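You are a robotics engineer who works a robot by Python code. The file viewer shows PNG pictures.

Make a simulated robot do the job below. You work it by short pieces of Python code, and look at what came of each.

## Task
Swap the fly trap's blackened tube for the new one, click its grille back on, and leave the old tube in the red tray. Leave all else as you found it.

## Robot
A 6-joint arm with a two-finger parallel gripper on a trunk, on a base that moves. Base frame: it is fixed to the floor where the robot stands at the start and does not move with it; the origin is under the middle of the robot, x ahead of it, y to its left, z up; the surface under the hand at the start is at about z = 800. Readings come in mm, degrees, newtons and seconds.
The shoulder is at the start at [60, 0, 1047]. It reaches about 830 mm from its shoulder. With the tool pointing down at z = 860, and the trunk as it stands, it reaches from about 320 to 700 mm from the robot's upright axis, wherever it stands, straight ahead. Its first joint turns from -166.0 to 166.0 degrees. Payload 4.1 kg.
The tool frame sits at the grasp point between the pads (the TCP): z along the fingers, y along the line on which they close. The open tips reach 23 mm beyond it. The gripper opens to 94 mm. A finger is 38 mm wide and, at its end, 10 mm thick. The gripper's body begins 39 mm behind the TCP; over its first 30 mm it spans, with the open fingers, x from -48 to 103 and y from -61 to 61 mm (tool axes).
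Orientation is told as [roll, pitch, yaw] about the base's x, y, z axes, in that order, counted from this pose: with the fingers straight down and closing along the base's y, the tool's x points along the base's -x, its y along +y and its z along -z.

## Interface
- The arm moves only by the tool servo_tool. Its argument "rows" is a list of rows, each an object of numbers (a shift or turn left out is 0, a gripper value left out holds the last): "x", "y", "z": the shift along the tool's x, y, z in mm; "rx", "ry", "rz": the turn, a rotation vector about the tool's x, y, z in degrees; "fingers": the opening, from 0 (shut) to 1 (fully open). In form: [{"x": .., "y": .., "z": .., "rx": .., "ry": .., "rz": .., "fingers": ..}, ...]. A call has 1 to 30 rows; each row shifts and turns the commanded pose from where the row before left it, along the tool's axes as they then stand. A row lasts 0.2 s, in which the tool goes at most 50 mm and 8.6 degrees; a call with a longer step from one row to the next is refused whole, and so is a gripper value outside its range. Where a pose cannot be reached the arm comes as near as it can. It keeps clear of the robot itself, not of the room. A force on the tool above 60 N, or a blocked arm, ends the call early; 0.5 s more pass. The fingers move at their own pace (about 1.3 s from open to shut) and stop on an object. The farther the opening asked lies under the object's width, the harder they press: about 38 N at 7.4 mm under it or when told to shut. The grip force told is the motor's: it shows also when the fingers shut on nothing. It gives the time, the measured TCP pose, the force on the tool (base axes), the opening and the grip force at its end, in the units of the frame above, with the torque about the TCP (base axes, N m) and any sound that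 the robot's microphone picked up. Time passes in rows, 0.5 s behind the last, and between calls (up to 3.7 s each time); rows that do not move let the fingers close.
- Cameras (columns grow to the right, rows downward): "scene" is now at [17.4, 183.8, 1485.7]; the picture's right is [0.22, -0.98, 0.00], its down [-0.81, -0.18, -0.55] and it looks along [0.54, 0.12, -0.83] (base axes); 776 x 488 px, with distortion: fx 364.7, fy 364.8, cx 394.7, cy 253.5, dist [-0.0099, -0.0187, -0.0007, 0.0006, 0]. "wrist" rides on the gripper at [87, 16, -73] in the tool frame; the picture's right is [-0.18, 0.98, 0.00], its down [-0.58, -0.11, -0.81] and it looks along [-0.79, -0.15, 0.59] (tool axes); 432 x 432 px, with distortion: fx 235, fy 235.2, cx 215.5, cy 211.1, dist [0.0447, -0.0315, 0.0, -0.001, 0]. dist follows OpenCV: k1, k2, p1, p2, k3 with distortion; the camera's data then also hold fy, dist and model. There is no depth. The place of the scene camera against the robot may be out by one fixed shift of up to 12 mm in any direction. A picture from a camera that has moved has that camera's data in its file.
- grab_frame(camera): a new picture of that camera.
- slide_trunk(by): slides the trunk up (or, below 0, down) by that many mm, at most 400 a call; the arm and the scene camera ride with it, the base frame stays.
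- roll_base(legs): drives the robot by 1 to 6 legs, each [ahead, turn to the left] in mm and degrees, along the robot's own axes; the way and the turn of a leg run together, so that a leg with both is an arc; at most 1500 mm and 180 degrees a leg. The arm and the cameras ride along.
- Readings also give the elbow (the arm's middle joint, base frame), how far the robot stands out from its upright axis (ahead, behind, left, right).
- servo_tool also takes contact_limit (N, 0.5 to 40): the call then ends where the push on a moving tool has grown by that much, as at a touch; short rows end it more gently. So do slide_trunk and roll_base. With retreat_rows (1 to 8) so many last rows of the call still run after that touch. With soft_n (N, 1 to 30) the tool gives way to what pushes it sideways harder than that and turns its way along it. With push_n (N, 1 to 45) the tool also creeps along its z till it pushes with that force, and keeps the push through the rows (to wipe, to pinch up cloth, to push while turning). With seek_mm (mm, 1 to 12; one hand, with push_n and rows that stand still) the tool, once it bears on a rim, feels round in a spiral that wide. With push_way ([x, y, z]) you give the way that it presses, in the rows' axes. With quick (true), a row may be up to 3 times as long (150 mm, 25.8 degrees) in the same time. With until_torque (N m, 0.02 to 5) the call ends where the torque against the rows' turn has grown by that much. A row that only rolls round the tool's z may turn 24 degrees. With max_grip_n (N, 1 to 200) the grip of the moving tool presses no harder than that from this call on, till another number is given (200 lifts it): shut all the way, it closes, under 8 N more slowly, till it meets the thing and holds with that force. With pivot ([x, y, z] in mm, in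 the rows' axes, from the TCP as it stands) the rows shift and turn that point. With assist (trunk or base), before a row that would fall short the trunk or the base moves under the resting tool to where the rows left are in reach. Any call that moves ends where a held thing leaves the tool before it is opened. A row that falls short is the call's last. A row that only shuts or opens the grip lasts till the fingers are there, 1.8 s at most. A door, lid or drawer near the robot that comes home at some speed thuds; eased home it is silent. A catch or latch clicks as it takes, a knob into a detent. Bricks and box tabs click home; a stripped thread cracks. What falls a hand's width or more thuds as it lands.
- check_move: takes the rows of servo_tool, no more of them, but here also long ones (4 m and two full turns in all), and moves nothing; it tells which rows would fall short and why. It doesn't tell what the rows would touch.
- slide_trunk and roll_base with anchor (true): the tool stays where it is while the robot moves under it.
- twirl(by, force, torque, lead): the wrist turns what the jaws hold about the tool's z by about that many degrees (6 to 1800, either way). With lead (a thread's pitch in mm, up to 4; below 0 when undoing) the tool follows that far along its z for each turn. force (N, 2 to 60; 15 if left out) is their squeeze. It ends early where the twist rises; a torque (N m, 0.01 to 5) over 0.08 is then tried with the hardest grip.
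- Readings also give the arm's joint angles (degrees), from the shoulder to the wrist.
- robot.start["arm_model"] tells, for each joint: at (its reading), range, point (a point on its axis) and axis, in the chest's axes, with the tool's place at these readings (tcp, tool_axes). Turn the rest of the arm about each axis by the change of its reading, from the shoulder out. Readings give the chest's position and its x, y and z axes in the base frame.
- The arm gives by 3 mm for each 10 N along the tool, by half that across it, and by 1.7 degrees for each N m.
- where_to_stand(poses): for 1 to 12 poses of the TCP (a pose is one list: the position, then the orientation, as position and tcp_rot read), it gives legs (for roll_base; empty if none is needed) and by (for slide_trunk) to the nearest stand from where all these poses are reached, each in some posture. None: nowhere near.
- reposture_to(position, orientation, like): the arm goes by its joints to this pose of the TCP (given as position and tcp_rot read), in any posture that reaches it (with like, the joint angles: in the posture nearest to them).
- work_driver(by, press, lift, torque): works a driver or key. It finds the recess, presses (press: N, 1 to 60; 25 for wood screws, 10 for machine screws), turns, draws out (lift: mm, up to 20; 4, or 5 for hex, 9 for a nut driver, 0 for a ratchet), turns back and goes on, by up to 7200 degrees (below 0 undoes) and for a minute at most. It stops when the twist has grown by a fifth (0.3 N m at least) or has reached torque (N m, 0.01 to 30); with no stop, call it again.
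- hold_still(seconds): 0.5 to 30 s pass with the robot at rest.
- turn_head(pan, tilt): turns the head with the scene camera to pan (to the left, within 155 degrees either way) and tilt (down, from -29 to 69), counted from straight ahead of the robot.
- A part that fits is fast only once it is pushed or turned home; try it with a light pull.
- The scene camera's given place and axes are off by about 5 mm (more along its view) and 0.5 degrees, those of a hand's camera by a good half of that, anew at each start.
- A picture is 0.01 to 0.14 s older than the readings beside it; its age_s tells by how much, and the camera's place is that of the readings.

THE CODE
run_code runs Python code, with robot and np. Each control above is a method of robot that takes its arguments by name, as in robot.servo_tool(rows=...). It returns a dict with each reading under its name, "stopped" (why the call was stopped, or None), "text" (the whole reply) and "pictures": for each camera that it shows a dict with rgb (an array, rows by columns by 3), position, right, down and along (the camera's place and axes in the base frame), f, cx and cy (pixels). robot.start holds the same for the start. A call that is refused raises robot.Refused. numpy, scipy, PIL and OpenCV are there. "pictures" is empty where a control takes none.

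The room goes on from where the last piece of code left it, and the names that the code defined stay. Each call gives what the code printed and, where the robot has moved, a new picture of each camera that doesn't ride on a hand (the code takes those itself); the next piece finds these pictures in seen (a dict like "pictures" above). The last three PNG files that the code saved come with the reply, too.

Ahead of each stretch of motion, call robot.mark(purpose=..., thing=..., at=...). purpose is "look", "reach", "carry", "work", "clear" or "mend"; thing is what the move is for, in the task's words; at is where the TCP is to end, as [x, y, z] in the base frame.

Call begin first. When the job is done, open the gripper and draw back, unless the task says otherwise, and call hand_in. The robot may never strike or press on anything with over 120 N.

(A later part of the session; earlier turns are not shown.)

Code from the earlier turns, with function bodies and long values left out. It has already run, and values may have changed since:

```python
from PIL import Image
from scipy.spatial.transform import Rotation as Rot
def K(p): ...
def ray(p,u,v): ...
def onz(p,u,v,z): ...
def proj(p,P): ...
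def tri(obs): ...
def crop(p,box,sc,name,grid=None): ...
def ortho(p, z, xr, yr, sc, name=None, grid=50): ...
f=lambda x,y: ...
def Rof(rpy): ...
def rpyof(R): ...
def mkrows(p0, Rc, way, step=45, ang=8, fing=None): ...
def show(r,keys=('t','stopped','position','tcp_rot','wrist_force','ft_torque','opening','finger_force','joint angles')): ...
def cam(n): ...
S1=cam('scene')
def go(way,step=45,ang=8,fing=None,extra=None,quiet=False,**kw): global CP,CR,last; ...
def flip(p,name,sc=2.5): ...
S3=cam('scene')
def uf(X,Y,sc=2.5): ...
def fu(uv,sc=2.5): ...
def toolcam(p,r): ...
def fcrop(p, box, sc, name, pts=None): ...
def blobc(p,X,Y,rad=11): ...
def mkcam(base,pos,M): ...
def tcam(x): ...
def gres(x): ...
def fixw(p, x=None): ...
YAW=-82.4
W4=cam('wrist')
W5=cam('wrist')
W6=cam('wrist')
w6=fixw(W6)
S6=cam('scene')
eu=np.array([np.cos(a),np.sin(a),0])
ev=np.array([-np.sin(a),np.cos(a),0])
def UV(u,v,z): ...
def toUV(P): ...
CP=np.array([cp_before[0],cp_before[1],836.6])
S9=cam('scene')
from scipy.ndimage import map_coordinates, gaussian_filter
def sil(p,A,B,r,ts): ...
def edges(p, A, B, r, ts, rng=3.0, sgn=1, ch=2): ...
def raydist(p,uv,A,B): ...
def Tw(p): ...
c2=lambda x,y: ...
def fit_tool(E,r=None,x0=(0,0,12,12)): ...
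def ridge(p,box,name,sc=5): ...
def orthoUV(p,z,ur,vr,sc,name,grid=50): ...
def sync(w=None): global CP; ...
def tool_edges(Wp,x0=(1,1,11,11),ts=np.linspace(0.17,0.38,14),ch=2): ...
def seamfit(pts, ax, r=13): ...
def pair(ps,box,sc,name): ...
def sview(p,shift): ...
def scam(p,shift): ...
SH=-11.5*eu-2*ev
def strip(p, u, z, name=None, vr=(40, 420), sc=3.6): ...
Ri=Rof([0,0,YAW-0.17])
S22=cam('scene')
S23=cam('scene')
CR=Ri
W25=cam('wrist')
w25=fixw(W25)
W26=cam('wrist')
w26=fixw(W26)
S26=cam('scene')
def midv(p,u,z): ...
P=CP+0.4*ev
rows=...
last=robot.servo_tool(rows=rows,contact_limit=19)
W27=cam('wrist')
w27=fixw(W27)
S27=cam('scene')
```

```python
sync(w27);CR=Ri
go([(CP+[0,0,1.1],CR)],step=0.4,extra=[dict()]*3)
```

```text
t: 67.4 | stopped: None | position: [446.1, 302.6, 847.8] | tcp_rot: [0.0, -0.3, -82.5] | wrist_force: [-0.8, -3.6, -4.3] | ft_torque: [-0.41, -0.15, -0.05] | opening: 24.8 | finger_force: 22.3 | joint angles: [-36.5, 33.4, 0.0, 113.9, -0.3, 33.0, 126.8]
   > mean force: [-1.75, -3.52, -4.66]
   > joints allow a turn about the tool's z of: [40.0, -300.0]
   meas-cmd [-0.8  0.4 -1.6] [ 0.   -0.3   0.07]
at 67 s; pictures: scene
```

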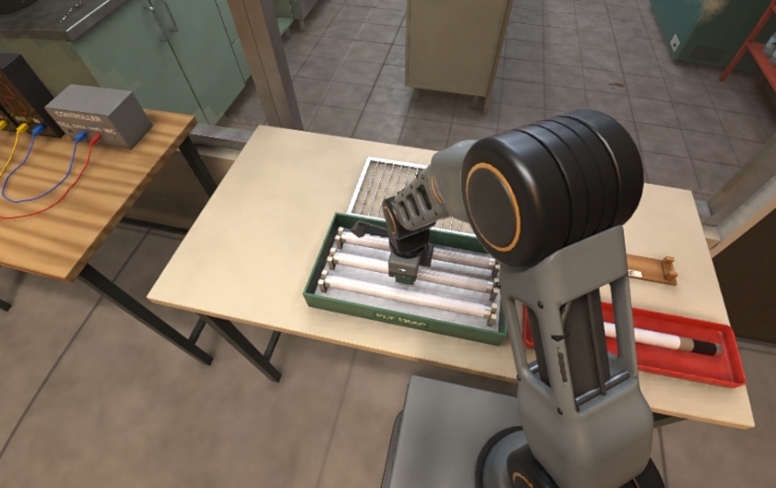

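```python
robot.mark(purpose='clear',thing='new tube',at=(CP+[0,0,50]).tolist())
go([(CP+[0,0,-0.8],CR)],fing=0.48,extra=[dict(fingers=0.48)]*3)
W28=cam('wrist');w28=fixw(W28);sync(w28)
go([(CP+[0,0,52],CR)],step=18)
GP=np.array([684.9,314.3,836.4])
robot.mark(purpose='reach',thing='grille',at=GP.tolist())
sync()
go([(UV(520,237,912),[0,0,YAW]),(UV(690,223,905),[0,0,YAW]),(GP+[0,0,38],[0,0,YAW])],step=36,fing=0.5)
W29=cam('wrist');w29=fixw(W29);S29=cam('scene');print(w29['tcp'])
fcrop(W29,(0,440,1080,1080),1.3,'a.png')
crop(S29,(280,130,540,360),5,'b.png',10)
```

```text
t: 69.4 | stopped: None | position: [446.0, 302.7, 847.7] | tcp_rot: [0.0, -0.2, -82.5] | wrist_force: [0.9, -0.4, 0.2] | ft_torque: [0.0, 0.06, -0.03] | opening: 44.5 | finger_force: 0.0 | joint angles: [-36.4, 33.4, 0.0, 113.9, -0.3, 32.9, 126.8]
   > mean force: [0.11, -0.3, 0.06]
   > joints allow a turn about the tool's z of: [40.0, -300.0]
   meas-cmd [-0.9  0.5 -0.9] [ 0.   -0.2   0.07]
t: 70.4 | stopped: None | position: [443.7, 301.7, 901.5] | tcp_rot: [0.1, -0.2, -82.4] | wrist_force: [-0.3, -0.1, 0.2] | ft_torque: [-0.02, 0.03, 0.01] | opening: 44.5 | finger_force: 0.0 | joint angles: [-36.6, 25.9, 0.0, 114.0, -0.2, 40.2, 126.9]
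   > joints allow a turn about the tool's z of: [40.0, -300.0]
   meas-cmd [-2.6 -0.3  1.5] [ 0.1  -0.2   0.17]
t: 72.7 | stopped: None | position: [686.9, 313.5, 873.5] | tcp_rot: [-0.2, -0.2, -82.0] | wrist_force: [-0.8, 0.5, 0.2] | ft_torque: [0.04, 0.01, -0.03] | opening: 47.0 | finger_force: 0.0 | joint angles: [-21.5, 63.2, 0.0, 51.2, -0.1, 65.8, 111.2]
   > joints allow a turn about the tool's z of: [60.0, -280.0]
   meas-cmd [ 2.  -0.8 -0.9] [-0.2 -0.2  0.4]
[687.59726082 313.66291769 873.59681123]
at 73 s; pictures: scene, a.png, b.png
```

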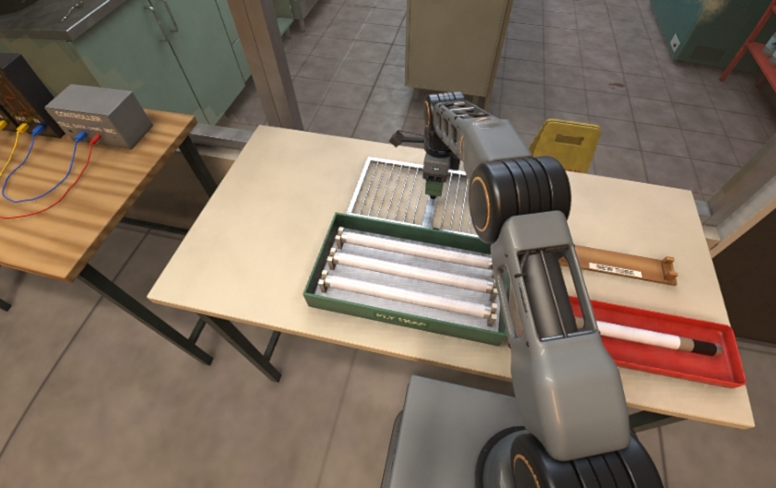

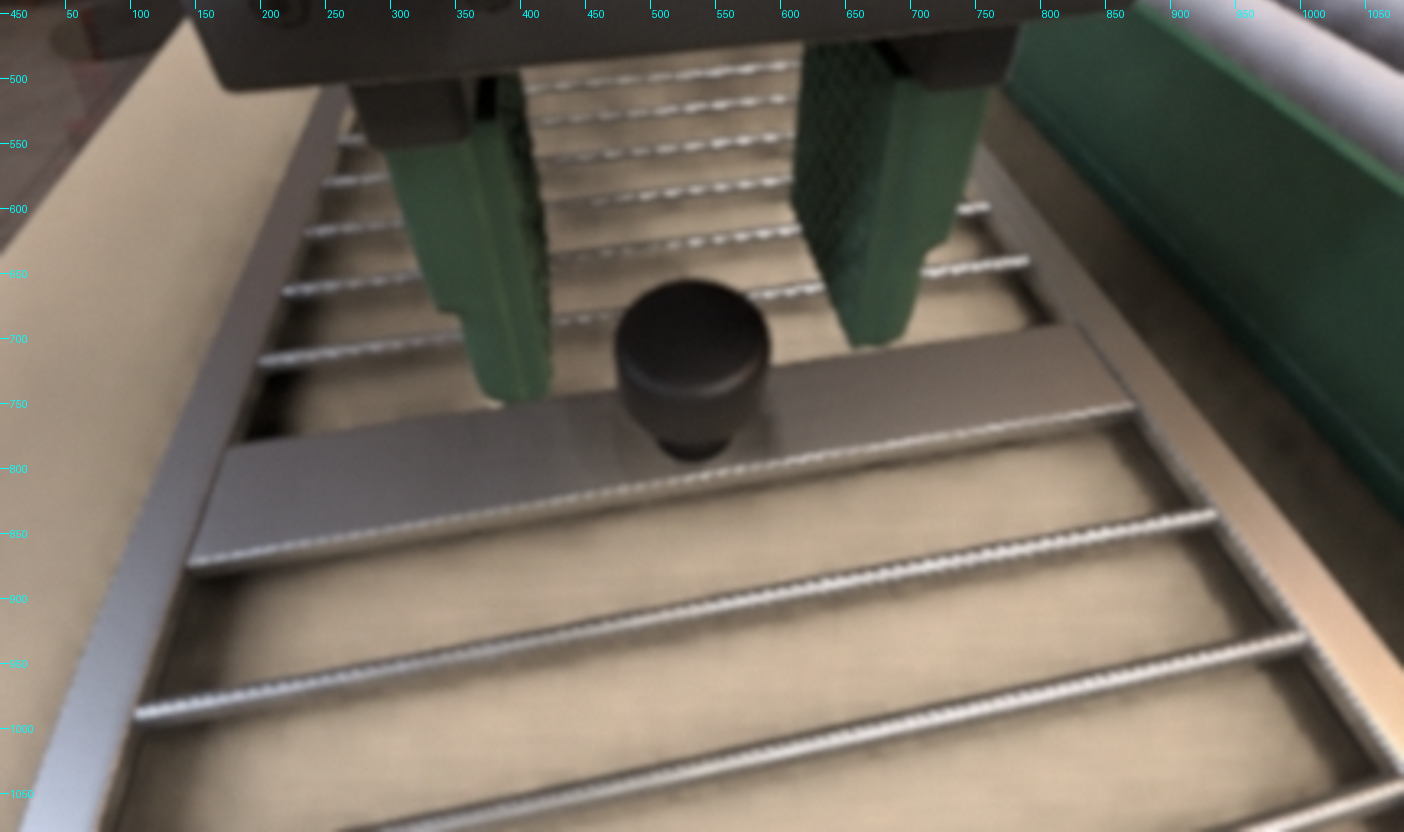

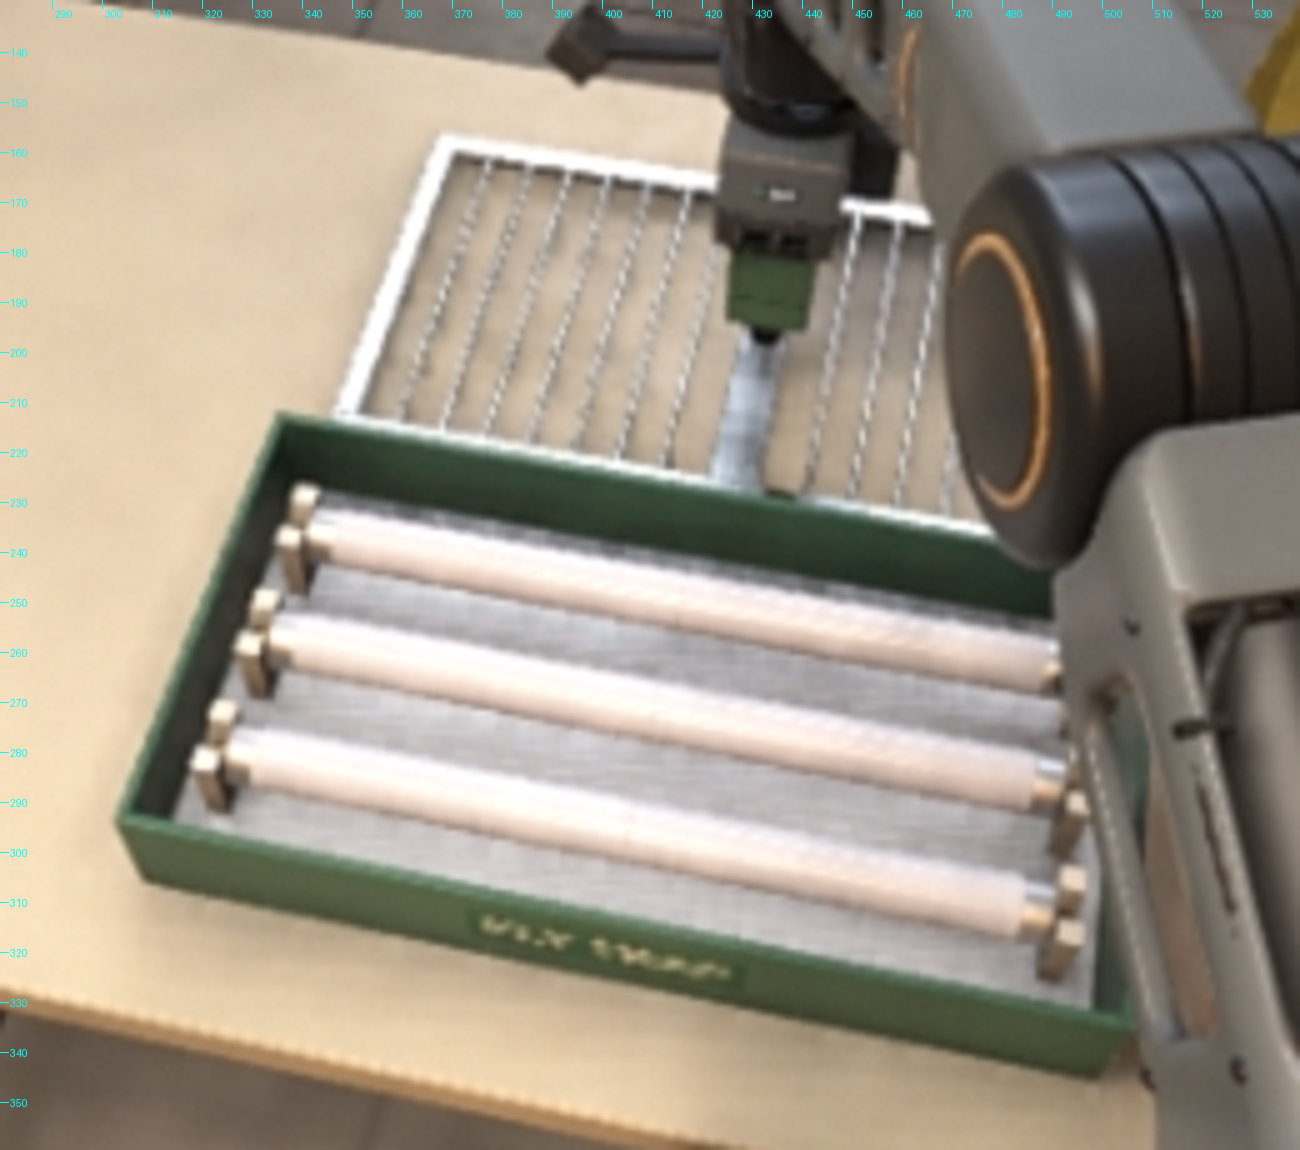

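```python
def sync2(w):
    global CP,CR
    sync(w);CR=Rot.from_matrix([Rof(last['tcp_rot']),w['R']]).mean().as_matrix()
sync2(w29);print(rpyof(CR))
print('knob now',onz(w29,*uf(532,697),835.3))
go([(GP+[0,0,14],[0,0,YAW]),(GP,[0,0,YAW])],step=12)
W30=cam('wrist');w30=fixw(W30);print(w30['tcp'],rpyof(w30['R']))
def pairw(ps,box,sc,name):
    ims=[]
    for p in ps: fcrop(p,box,sc,'_t.jpg');ims.append(Image.open('_t.jpg').copy())
    o=Image.new('RGB',(ims[0].width,sum(i.height for i in ims)));y=0
    for i in ims:o.paste(i,(0,y));y+=i.height
    o.save(name)
pairw([W4,W30],(0,480,1080,940),1.3,'a.png')
```

```text
[ -0.16486618  -0.21963472 -81.98729397]
knob now [686.95522946 311.59441244 835.3       ]
t: 73.8 | stopped: None | position: [683.9, 316.2, 834.9] | tcp_rot: [0.1, 0.3, -82.6] | wrist_force: [0.2, 0.0, -0.4] | ft_torque: [0.02, 0.03, -0.01] | opening: 47.0 | finger_force: 0.1 | joint angles: [-21.6, 66.5, 0.0, 51.6, 0.3, 61.7, 111.6]
   > joints allow a turn about the tool's z of: [60.0, -280.0]
   meas-cmd [-1.   1.9 -1.5] [ 0.1  0.3 -0.2]
[687.11475195 316.34003533 836.08746803] [ 2.76130334e-02  4.01553483e-01 -8.24079815e+01]
at 74 s; pictures: scene, a.png
```

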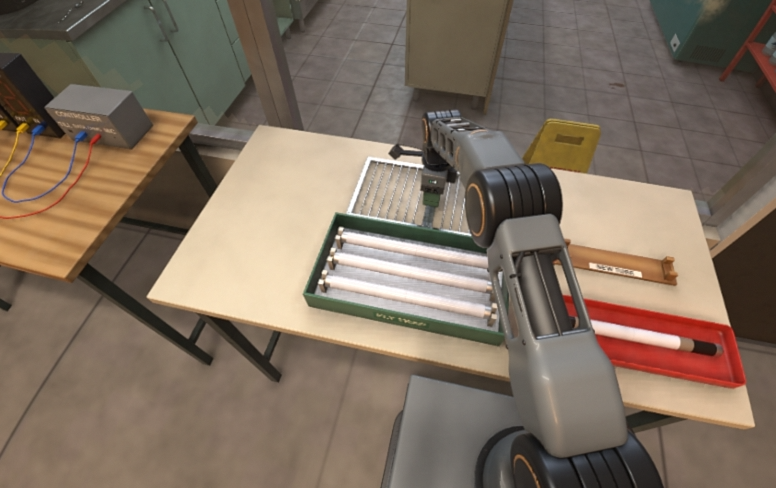

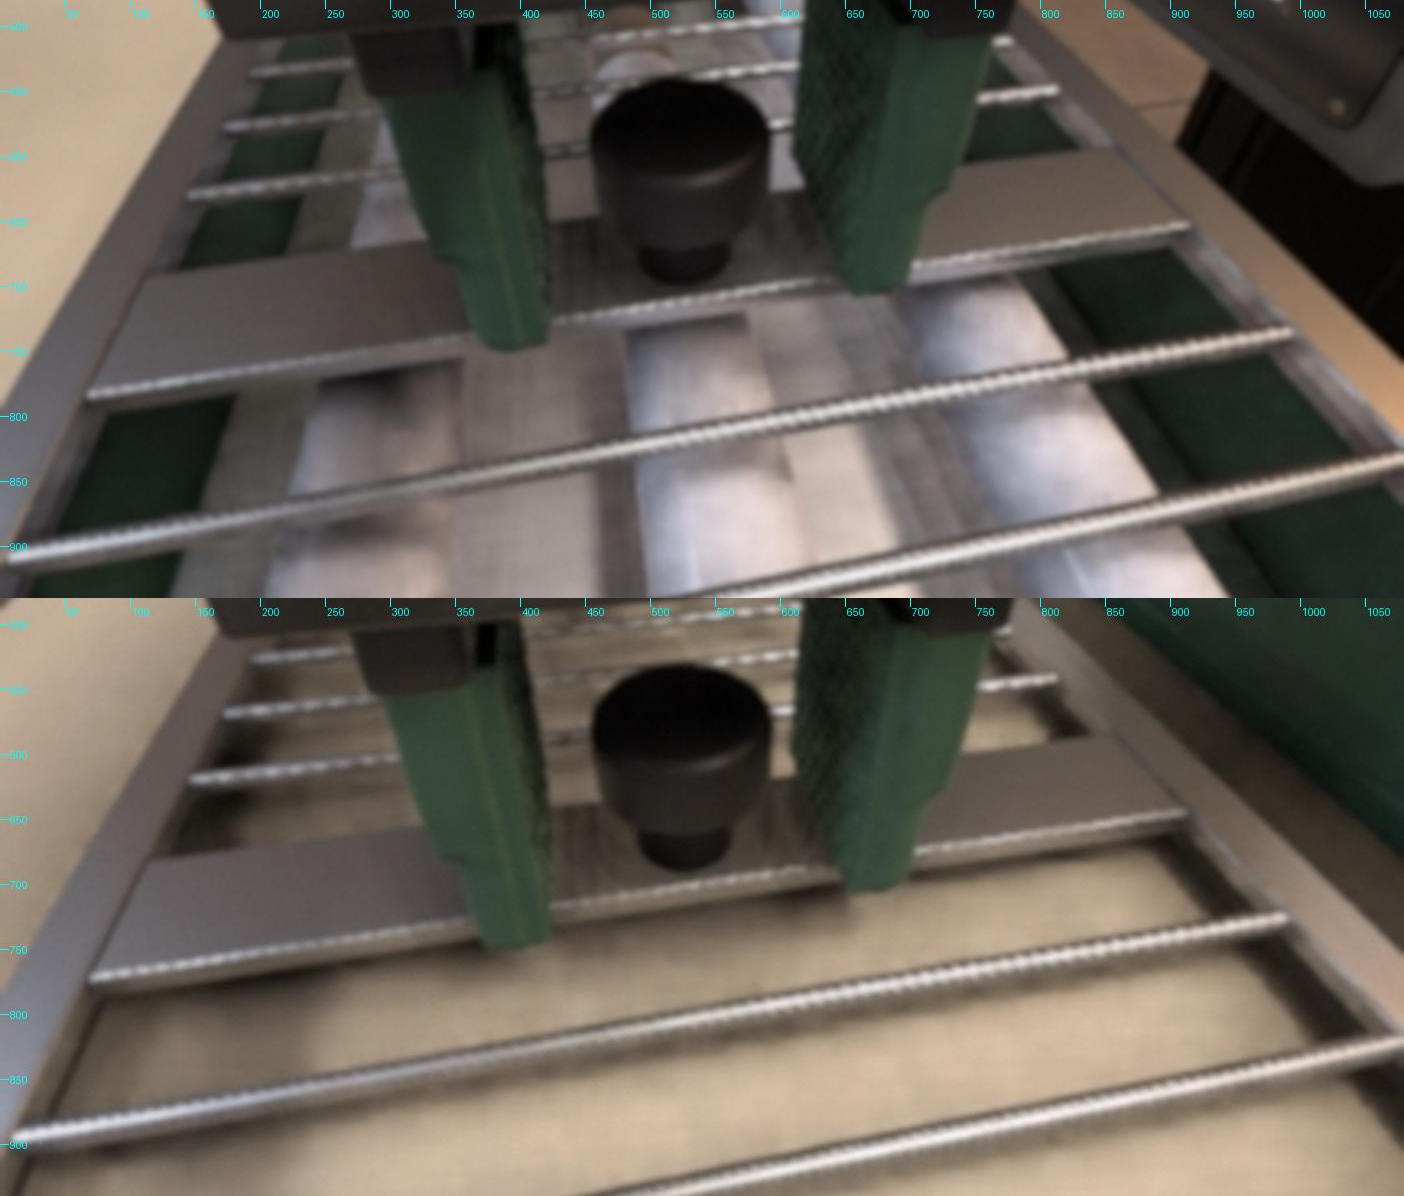

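```python
sync2(w30)
go([(CP-2.0*ev+0.6*eu+[0,0,0.7],[0,0,YAW])],fing=0.0,extra=[dict(fingers=0.0)]*4,max_grip_n=200)
W31=cam('wrist');w31=fixw(W31)
assert 26<last['opening']<32
GS=np.array([446.6,290.3,888.8])
robot.mark(purpose='carry',thing='grille',at=GS.tolist())
sync(w31)
go([(CP+[0,0,30],CR),(UV(718,222,903),CR),(UV(690,223,922),CR),(UV(505,228,922),CR),(GS+[0,0,21],CR)],step=28)
W32=cam('wrist');w32=fixw(W32);S32=cam('scene');print(w32['tcp'],rpyof(w32['R']),w6['tcp'],rpyof(w6['R']))
pairw([W6,W32],(0,480,1080,940),1.3,'a.png')
crop(S32,(290,190,530,360),5.5,'b.png',10)
```

```text
t: 74.8 | stopped: None | position: [685.7, 314.5, 837.6] | tcp_rot: [0.3, 0.0, -82.5] | wrist_force: [0.0, 0.1, 1.0] | ft_torque: [0.0, 0.02, -0.02] | opening: 29.0 | finger_force: 38.2 | joint angles: [-21.6, 66.4, 0.0, 51.5, -0.1, 61.9, 111.8]
   > mean force: [-0.1, -0.24, 0.18]
   > joints allow a turn about the tool's z of: [60.0, -280.0]
   meas-cmd [-0.7  0.1  1.4] [ 0.3  0.  -0.1]
t: 78.0 | stopped: None | position: [445.4, 292.0, 907.9] | tcp_rot: [0.3, -0.1, -82.5] | wrist_force: [-1.2, 0.3, -4.2] | ft_torque: [-0.01, 0.03, -0.03] | opening: 29.0 | finger_force: 38.2 | joint angles: [-35.5, 24.1, 0.0, 115.5, -0.3, 40.3, 125.9]
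   > joints allow a turn about the tool's z of: [40.0, -290.0]
   meas-cmd [-1.2  1.7 -1.9] [ 0.3 -0.1 -0.1]
[445.36875194 292.14277617 908.99022618] [  0.19205151  -0.0938048  -82.43875084] [450.64316733 289.48214296 911.24578071] [  0.26130774  -0.14246948 -82.31676728]
at 78 s; pictures: scene, a.png, b.png
```

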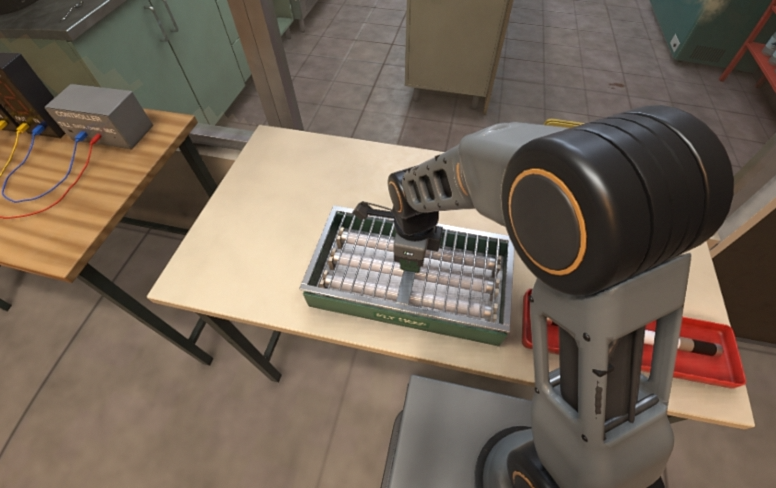

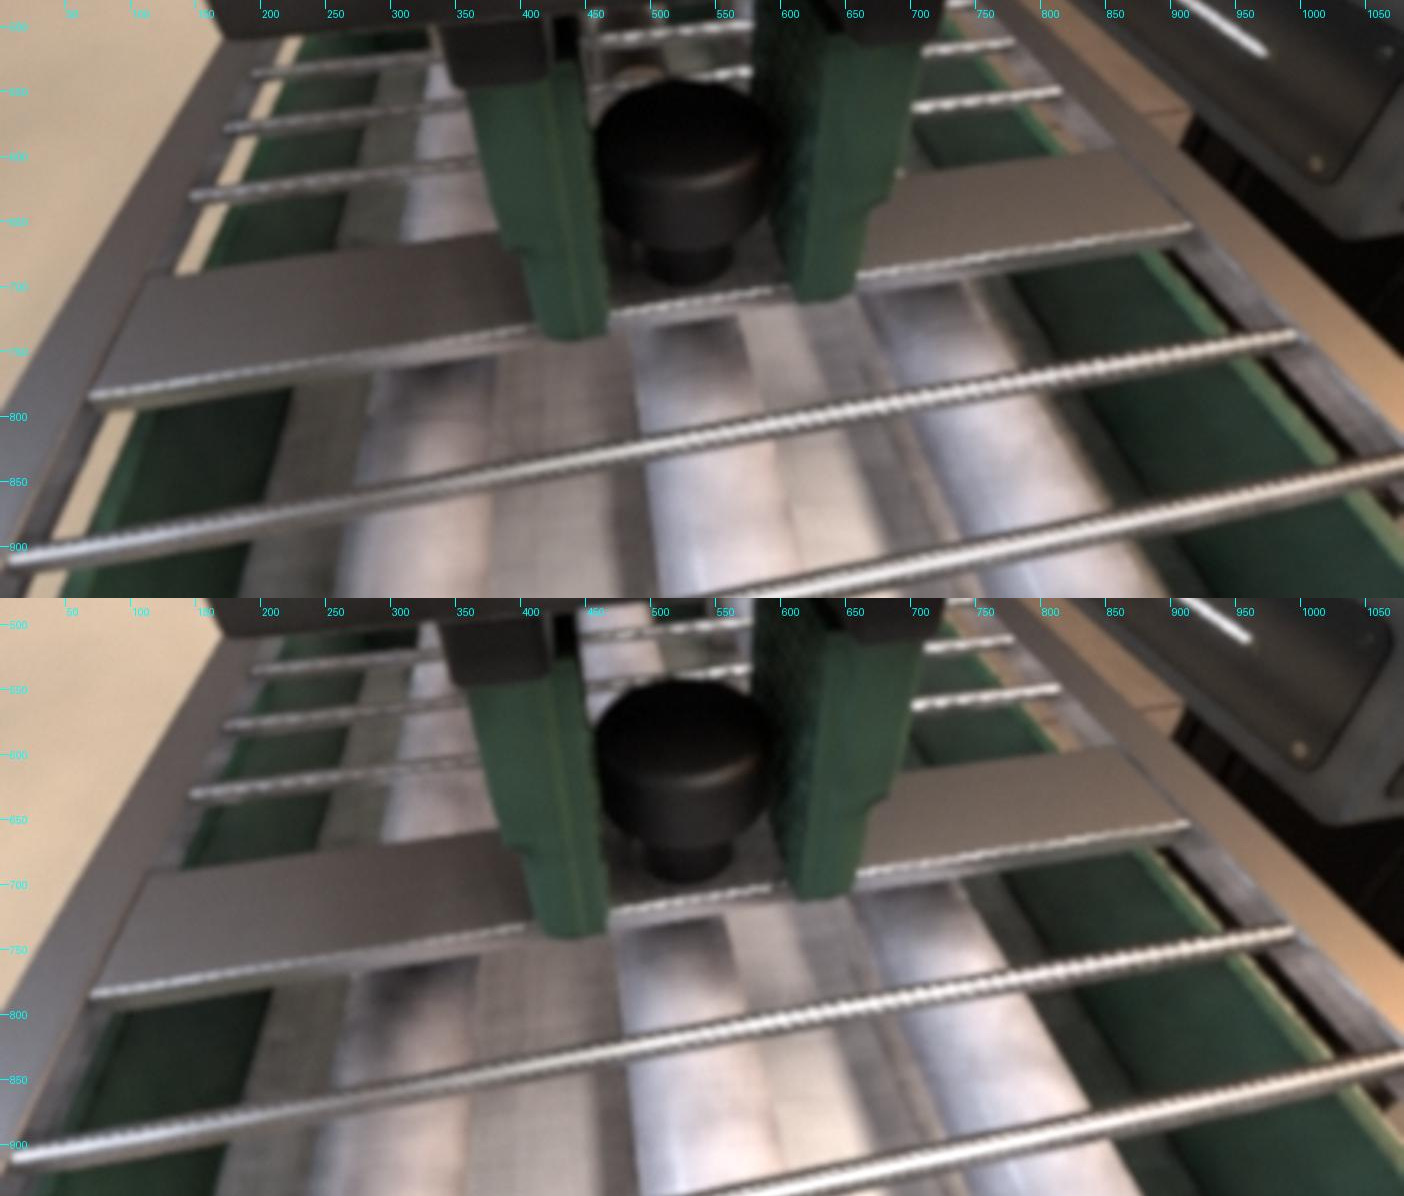

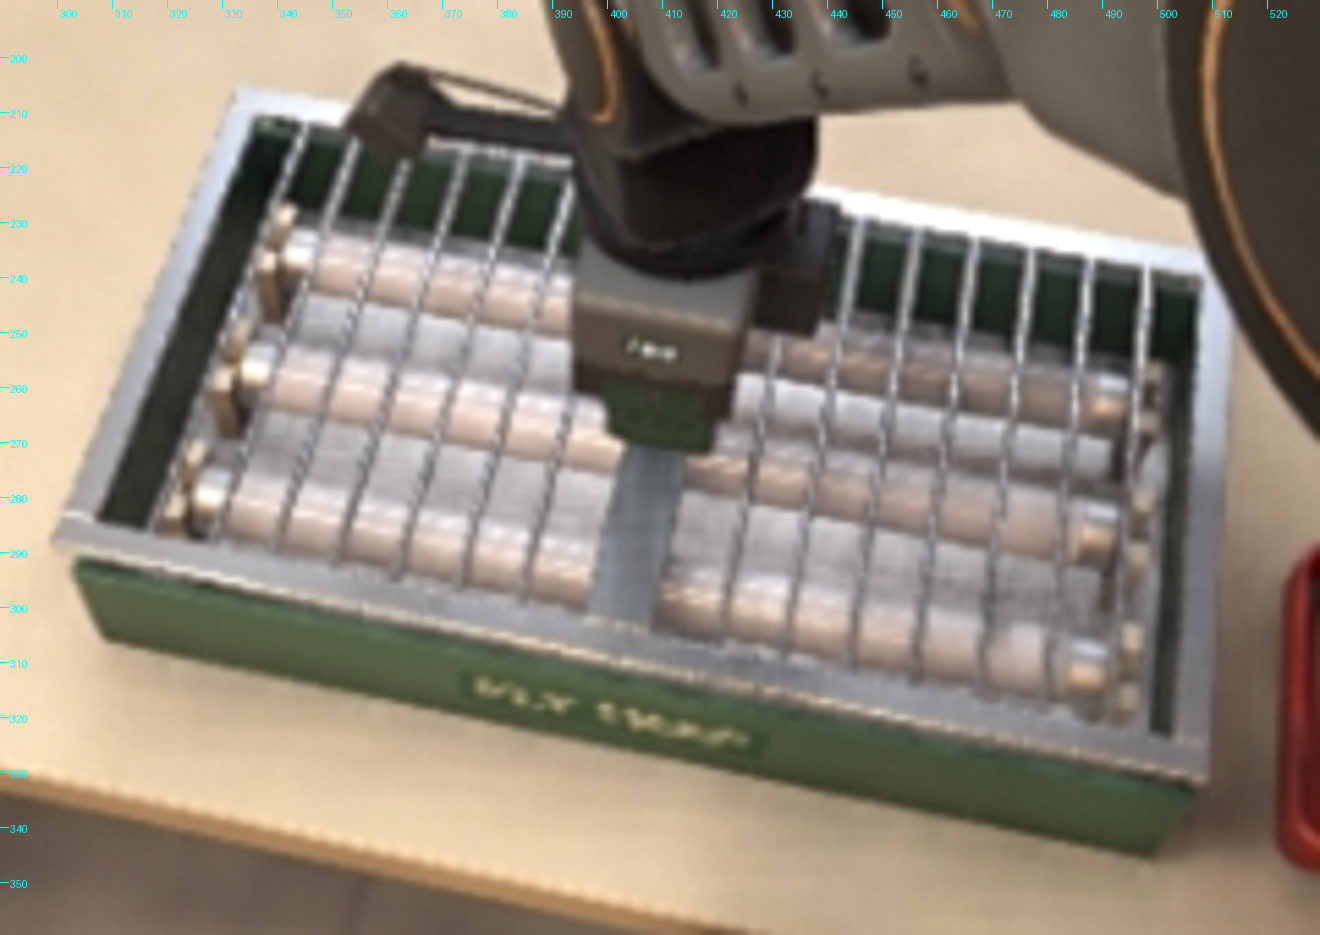

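```python
def gort(p,z):
    q=scam(p,SH);Rz=Rot.from_euler('z',-7.6,degrees=True).as_matrix()
    for k in('position','right','down','along'): q[k]=Rz@q[k]
    return ortho(q,z,(360,610),(10,450),3)
def gmeas(p,z):
    im=gort(p,z).astype(float);g=im[...,2]-0.0*im[...,0]
    us=610-np.arange(im.shape[0])/3;vs=450-np.arange(im.shape[1])/3;out={}
    def edge(pr,xs,lo,hi,sg):
        gr=sg*np.gradient(gaussian_filter(pr,1.5));m=(xs>lo)&(xs<hi);i=np.argmax(gr*m);w=np.clip(gr[i-5:i+6],0,None);return round((xs[i-5:i+6]*w).sum()/w.sum(),2)
    for nm,(v0,v1) in dict(L=(340,400),R=(60,120)).items():
        pr=g[:,(vs>v0)&(vs<v1)].mean(1);out['far'+nm]=edge(pr,us,578,596,1);out['near'+nm]=edge(pr,us,368,385,-1)
    pr=g[(us>420)&(us<560)].mean(0);out['leftin']=edge(pr,vs,400,418,-1);out['rightin']=edge(pr,vs,38,52,1)
    return out
for nm,p,z in(('S1',S1,860),('S3',S3,860),('S6',S6,882.2),('S32',S32,879.7)): print(nm,gmeas(p,z))
Image.fromarray(np.vstack([gort(S3,860),gort(S32,879.7)])).save('a.png')
```

```text
S1 {'farL': np.float64(586.03), 'nearL': np.float64(372.97), 'farR': np.float64(586.64), 'nearR': np.float64(373.67), 'leftin': np.float64(411.66), 'rightin': np.float64(44.31)}
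S3 {'farL': np.float64(585.68), 'nearL': np.float64(372.32), 'farR': np.float64(586.35), 'nearR': np.float64(373.32), 'leftin': np.float64(411.98), 'rightin': np.float64(44.36)}
S6 {'farL': np.float64(587.64), 'nearL': np.float64(373.9), 'farR': np.float64(587.37), 'nearR': np.float64(374.89), 'leftin': np.float64(410.3), 'rightin': np.float64(42.7)}
S32 {'farL': np.float64(583.74), 'nearL': np.float64(370.52), 'farR': np.float64(584.03), 'nearR': np.float64(371.24), 'leftin': np.float64(412.67), 'rightin': np.float64(45.62)}
at 78 s; pictures: a.png
```

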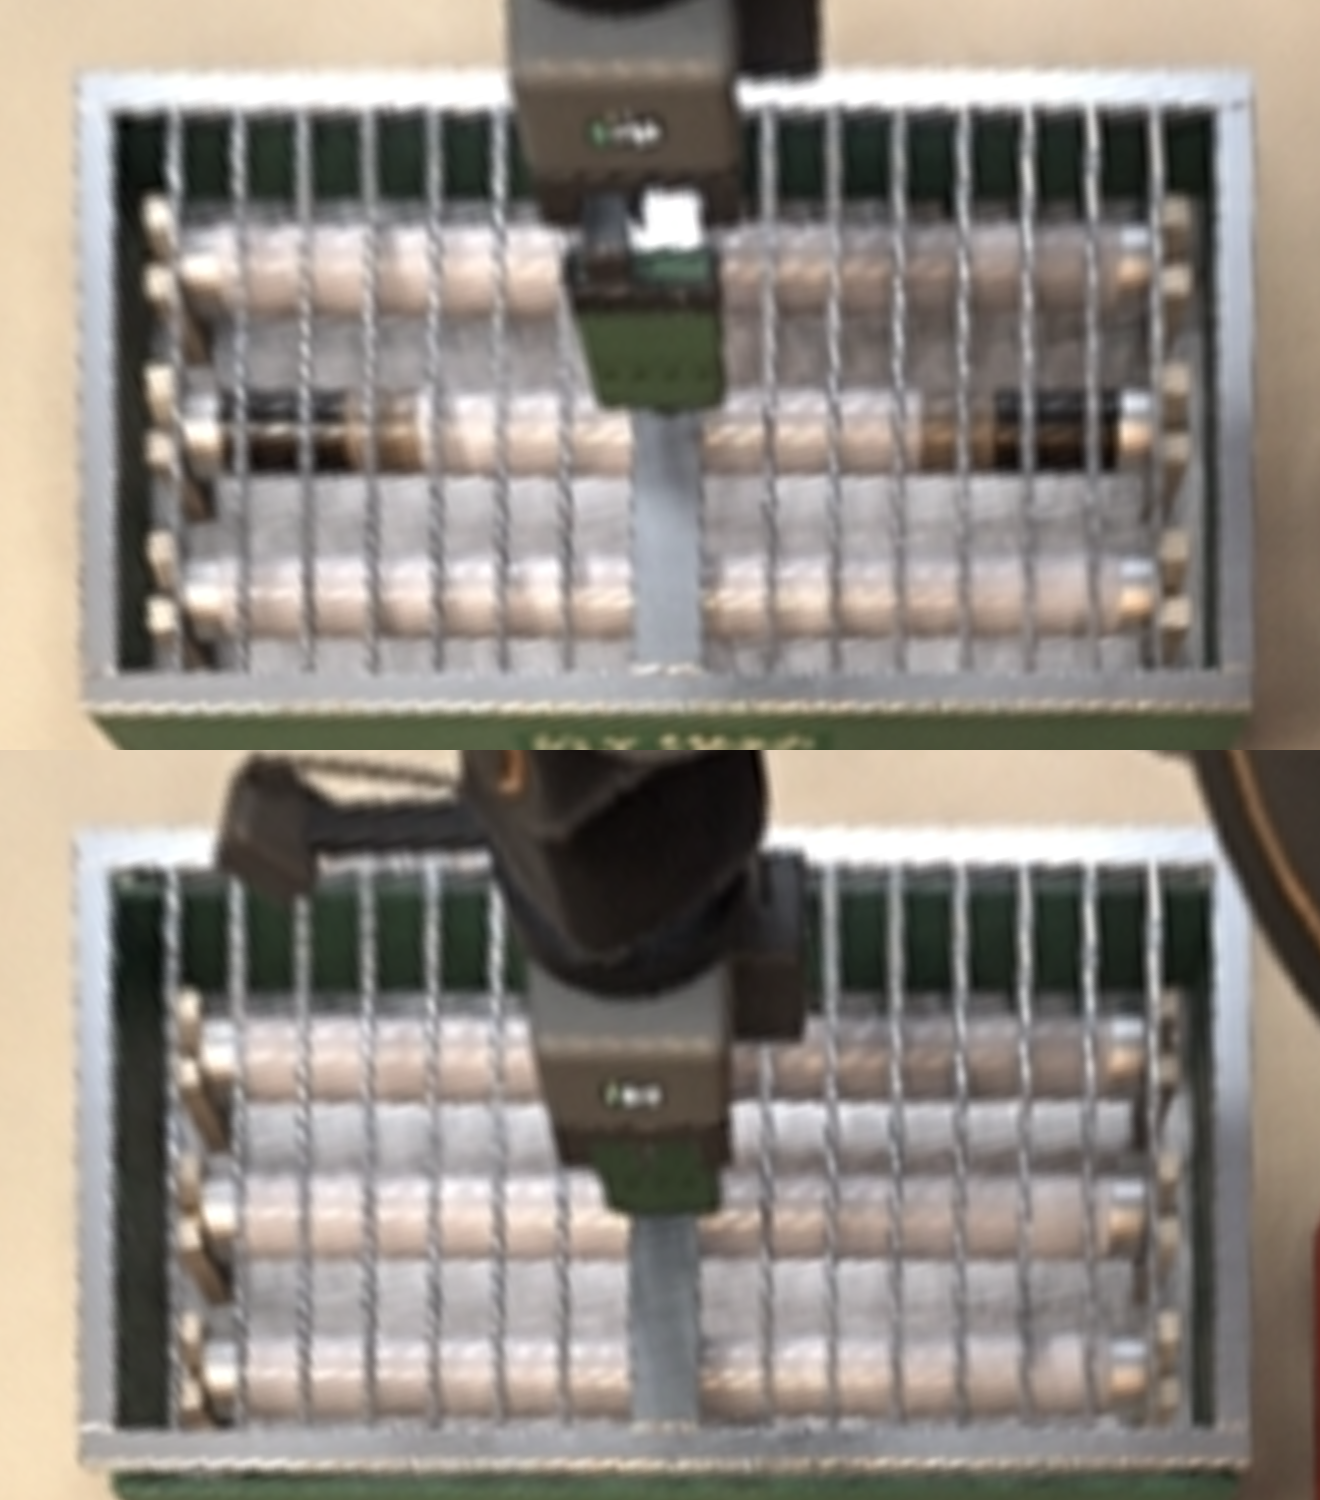

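```python
sync(w32)
robot.mark(purpose='work',thing='grille',at=GS.tolist())
P=CP+1.8*eu-1.0*ev
rows=mkrows(CP,CR,[(P*[1,1,0]+[0,0,900],CR)],step=3)+mkrows(P*[1,1,0]+[0,0,900],CR,[(P*[1,1,0]+[0,0,886],CR)],step=1.2)
last=robot.servo_tool(rows=rows,contact_limit=6);show(last)
W33=cam('wrist');w33=fixw(W33);S33=cam('scene');print(w33['tcp'])
sync(w33);print(gmeas(S33,860+CP[2]-888.8))
pairw([W5,W33],(0,480,1080,940),1.3,'a.png')
Image.fromarray(np.vstack([gort(S3,860),gort(S33,860)])).save('b.png')
```

```text
t: 81.3 | stopped: stopped in row 14: the force on the tool changed by as much as was asked; the commanded pose now lies on the row's line, as far along as the tool got | position: [448.1, 291.0, 891.0] | tcp_rot: [0.3, 0.0, -82.5] | wrist_force: [-1.4, 2.4, -2.1] | ft_torque: [0.07, 0.01, -0.01] | opening: 29.0 | finger_force: 37.8 | joint angles: [-35.0, 26.5, 0.0, 115.7, -0.1, 37.7, 125.3]
   > joints allow a turn about the tool's z of: [40.0, -290.0]
   > stopped in row 14: the force on the tool changed by as much as was asked; the commanded pose now lies on the row's line, as far along as the tool got
[449.16508507 290.09293756 890.2245137 ]
{'farL': np.float64(585.72), 'nearL': np.float64(372.89), 'farR': np.float64(586.36), 'nearR': np.float64(373.62), 'leftin': np.float64(410.96), 'rightin': np.float64(43.66)}
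at 81 s; pictures: scene, a.png, b.png
```

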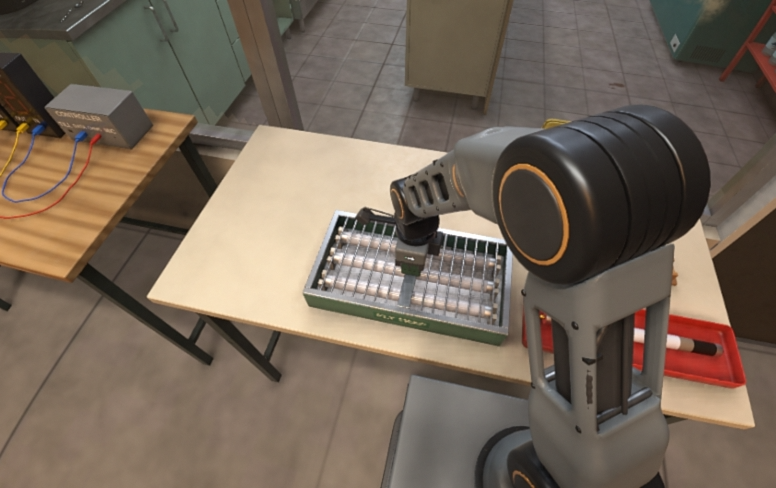

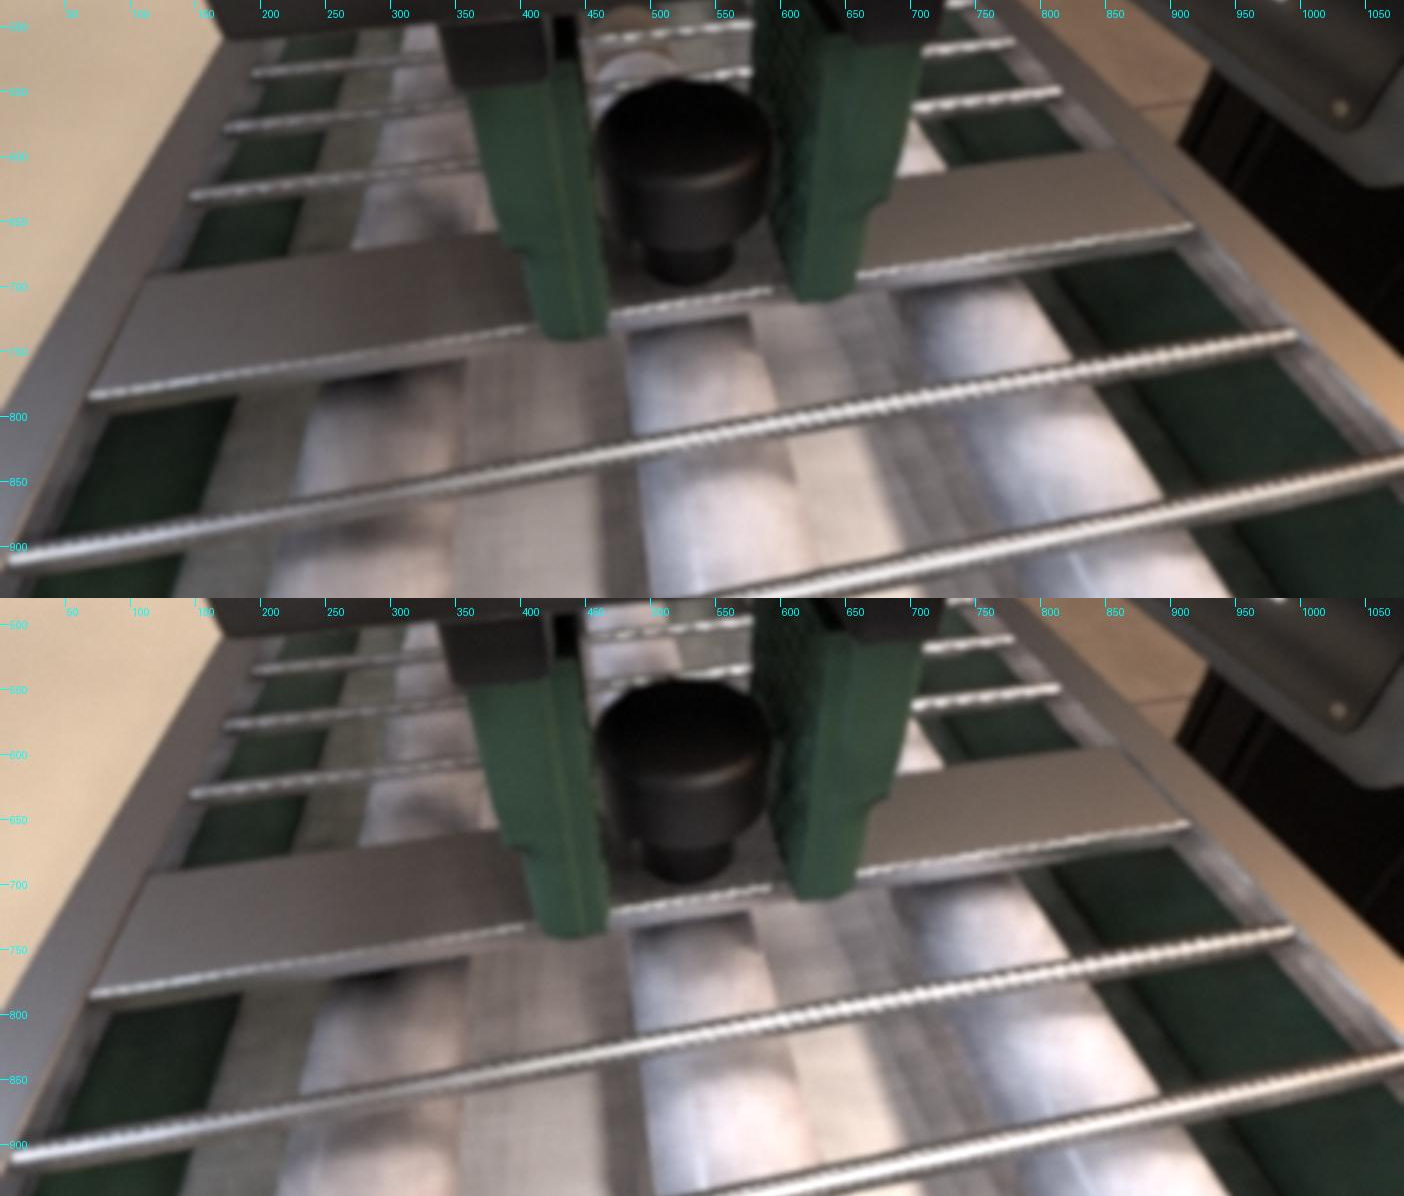

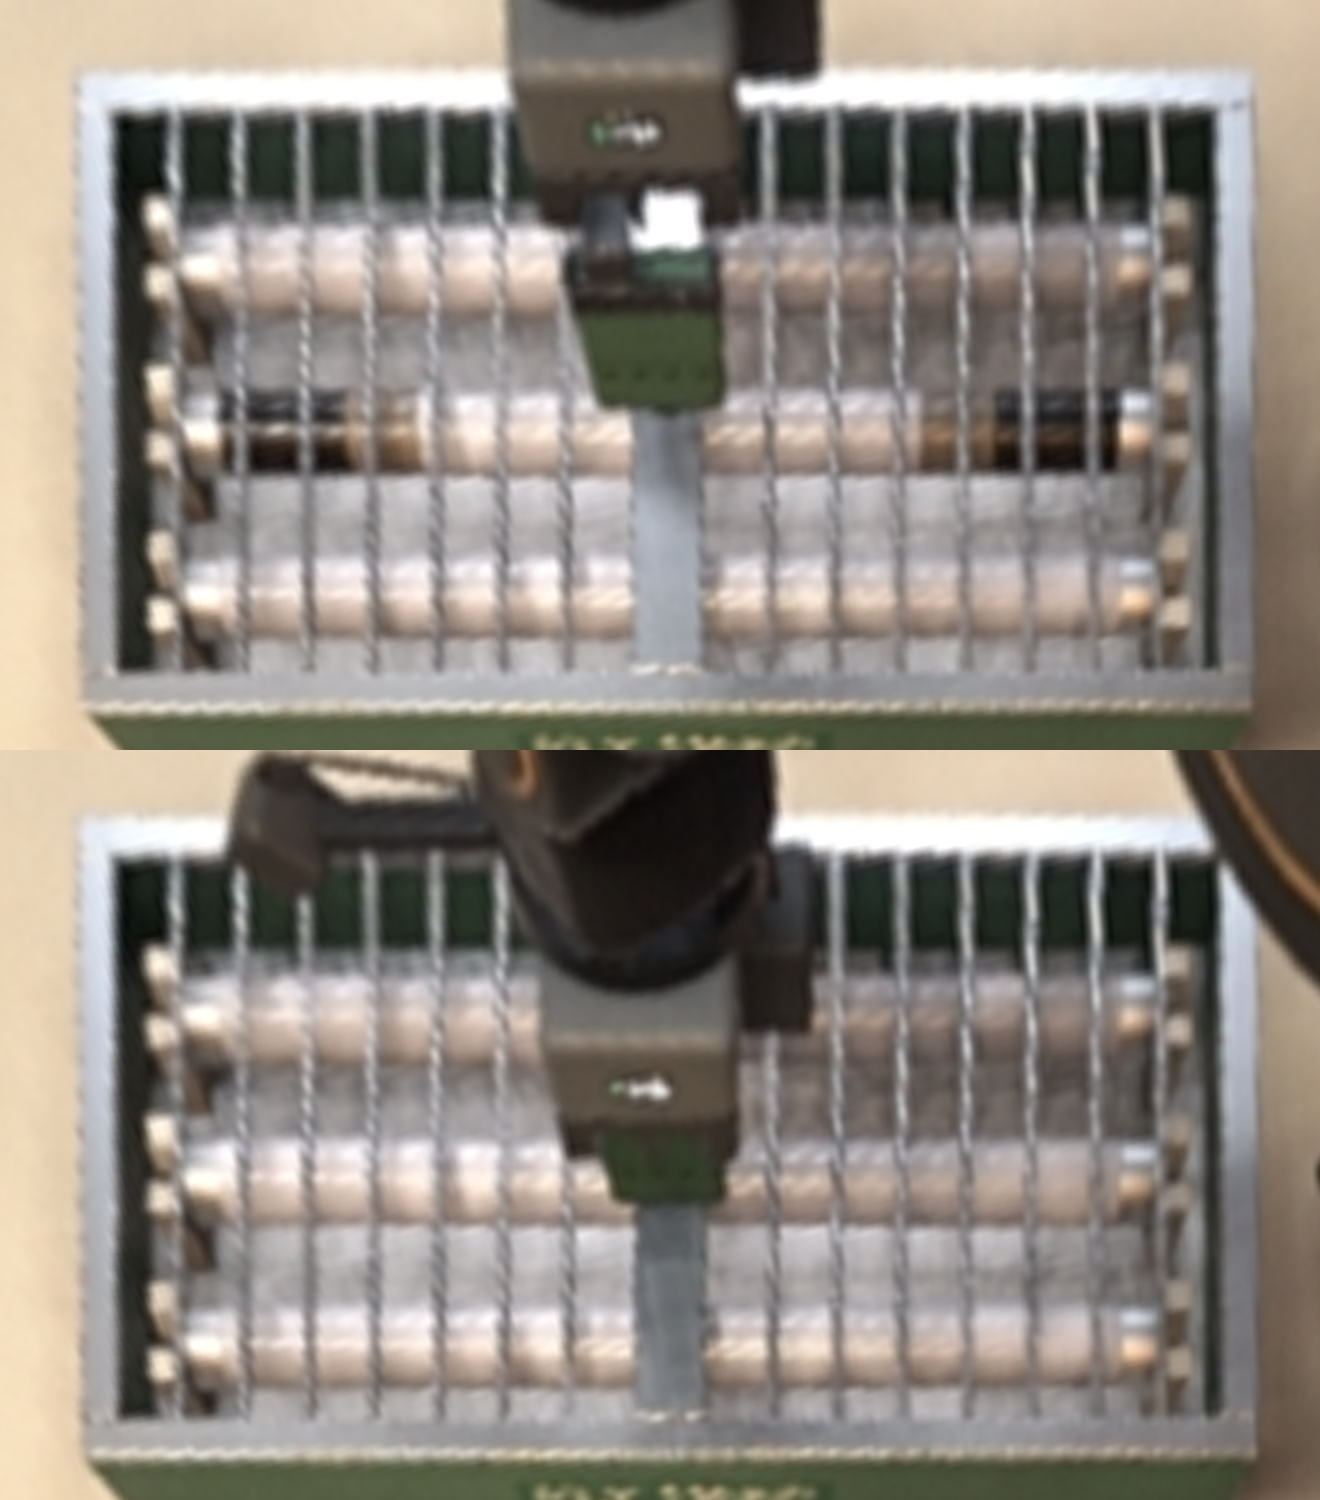

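```python
cp_before=CP.copy()
P=CP+0.7*ev-0.3*eu
rows=mkrows(CP,CR,[(P+[0,0,-0.5],CR),(P+[0,0,-11],CR)],step=0.8)
last=robot.servo_tool(rows=rows,contact_limit=25);show(last)
W34=cam('wrist');w34=fixw(W34);S34=cam('scene');print(w34['tcp'])
sync(w34);print(gmeas(S34,860))
pairw([W5,W34],(0,480,1080,940),1.3,'a.png')
```

```text
t: 84.6 | stopped: None | position: [447.1, 291.4, 889.5] | tcp_rot: [0.2, 0.0, -82.5] | wrist_force: [-6.3, -1.4, 21.1] | ft_torque: [-0.05, 0.12, -0.02] | opening: 29.0 | finger_force: 38.4 | joint angles: [-35.1, 27.0, 0.0, 115.3, -0.1, 37.6, 125.4]
   > joints allow a turn about the tool's z of: [40.0, -290.0]
   > heard: snap
[447.90700055 290.71630804 890.11293504]
{'farL': np.float64(586.25), 'nearL': np.float64(373.25), 'farR': np.float64(586.65), 'nearR': np.float64(373.96), 'leftin': np.float64(412.0), 'rightin': np.float64(44.95)}
at 85 s; pictures: scene, a.png
```

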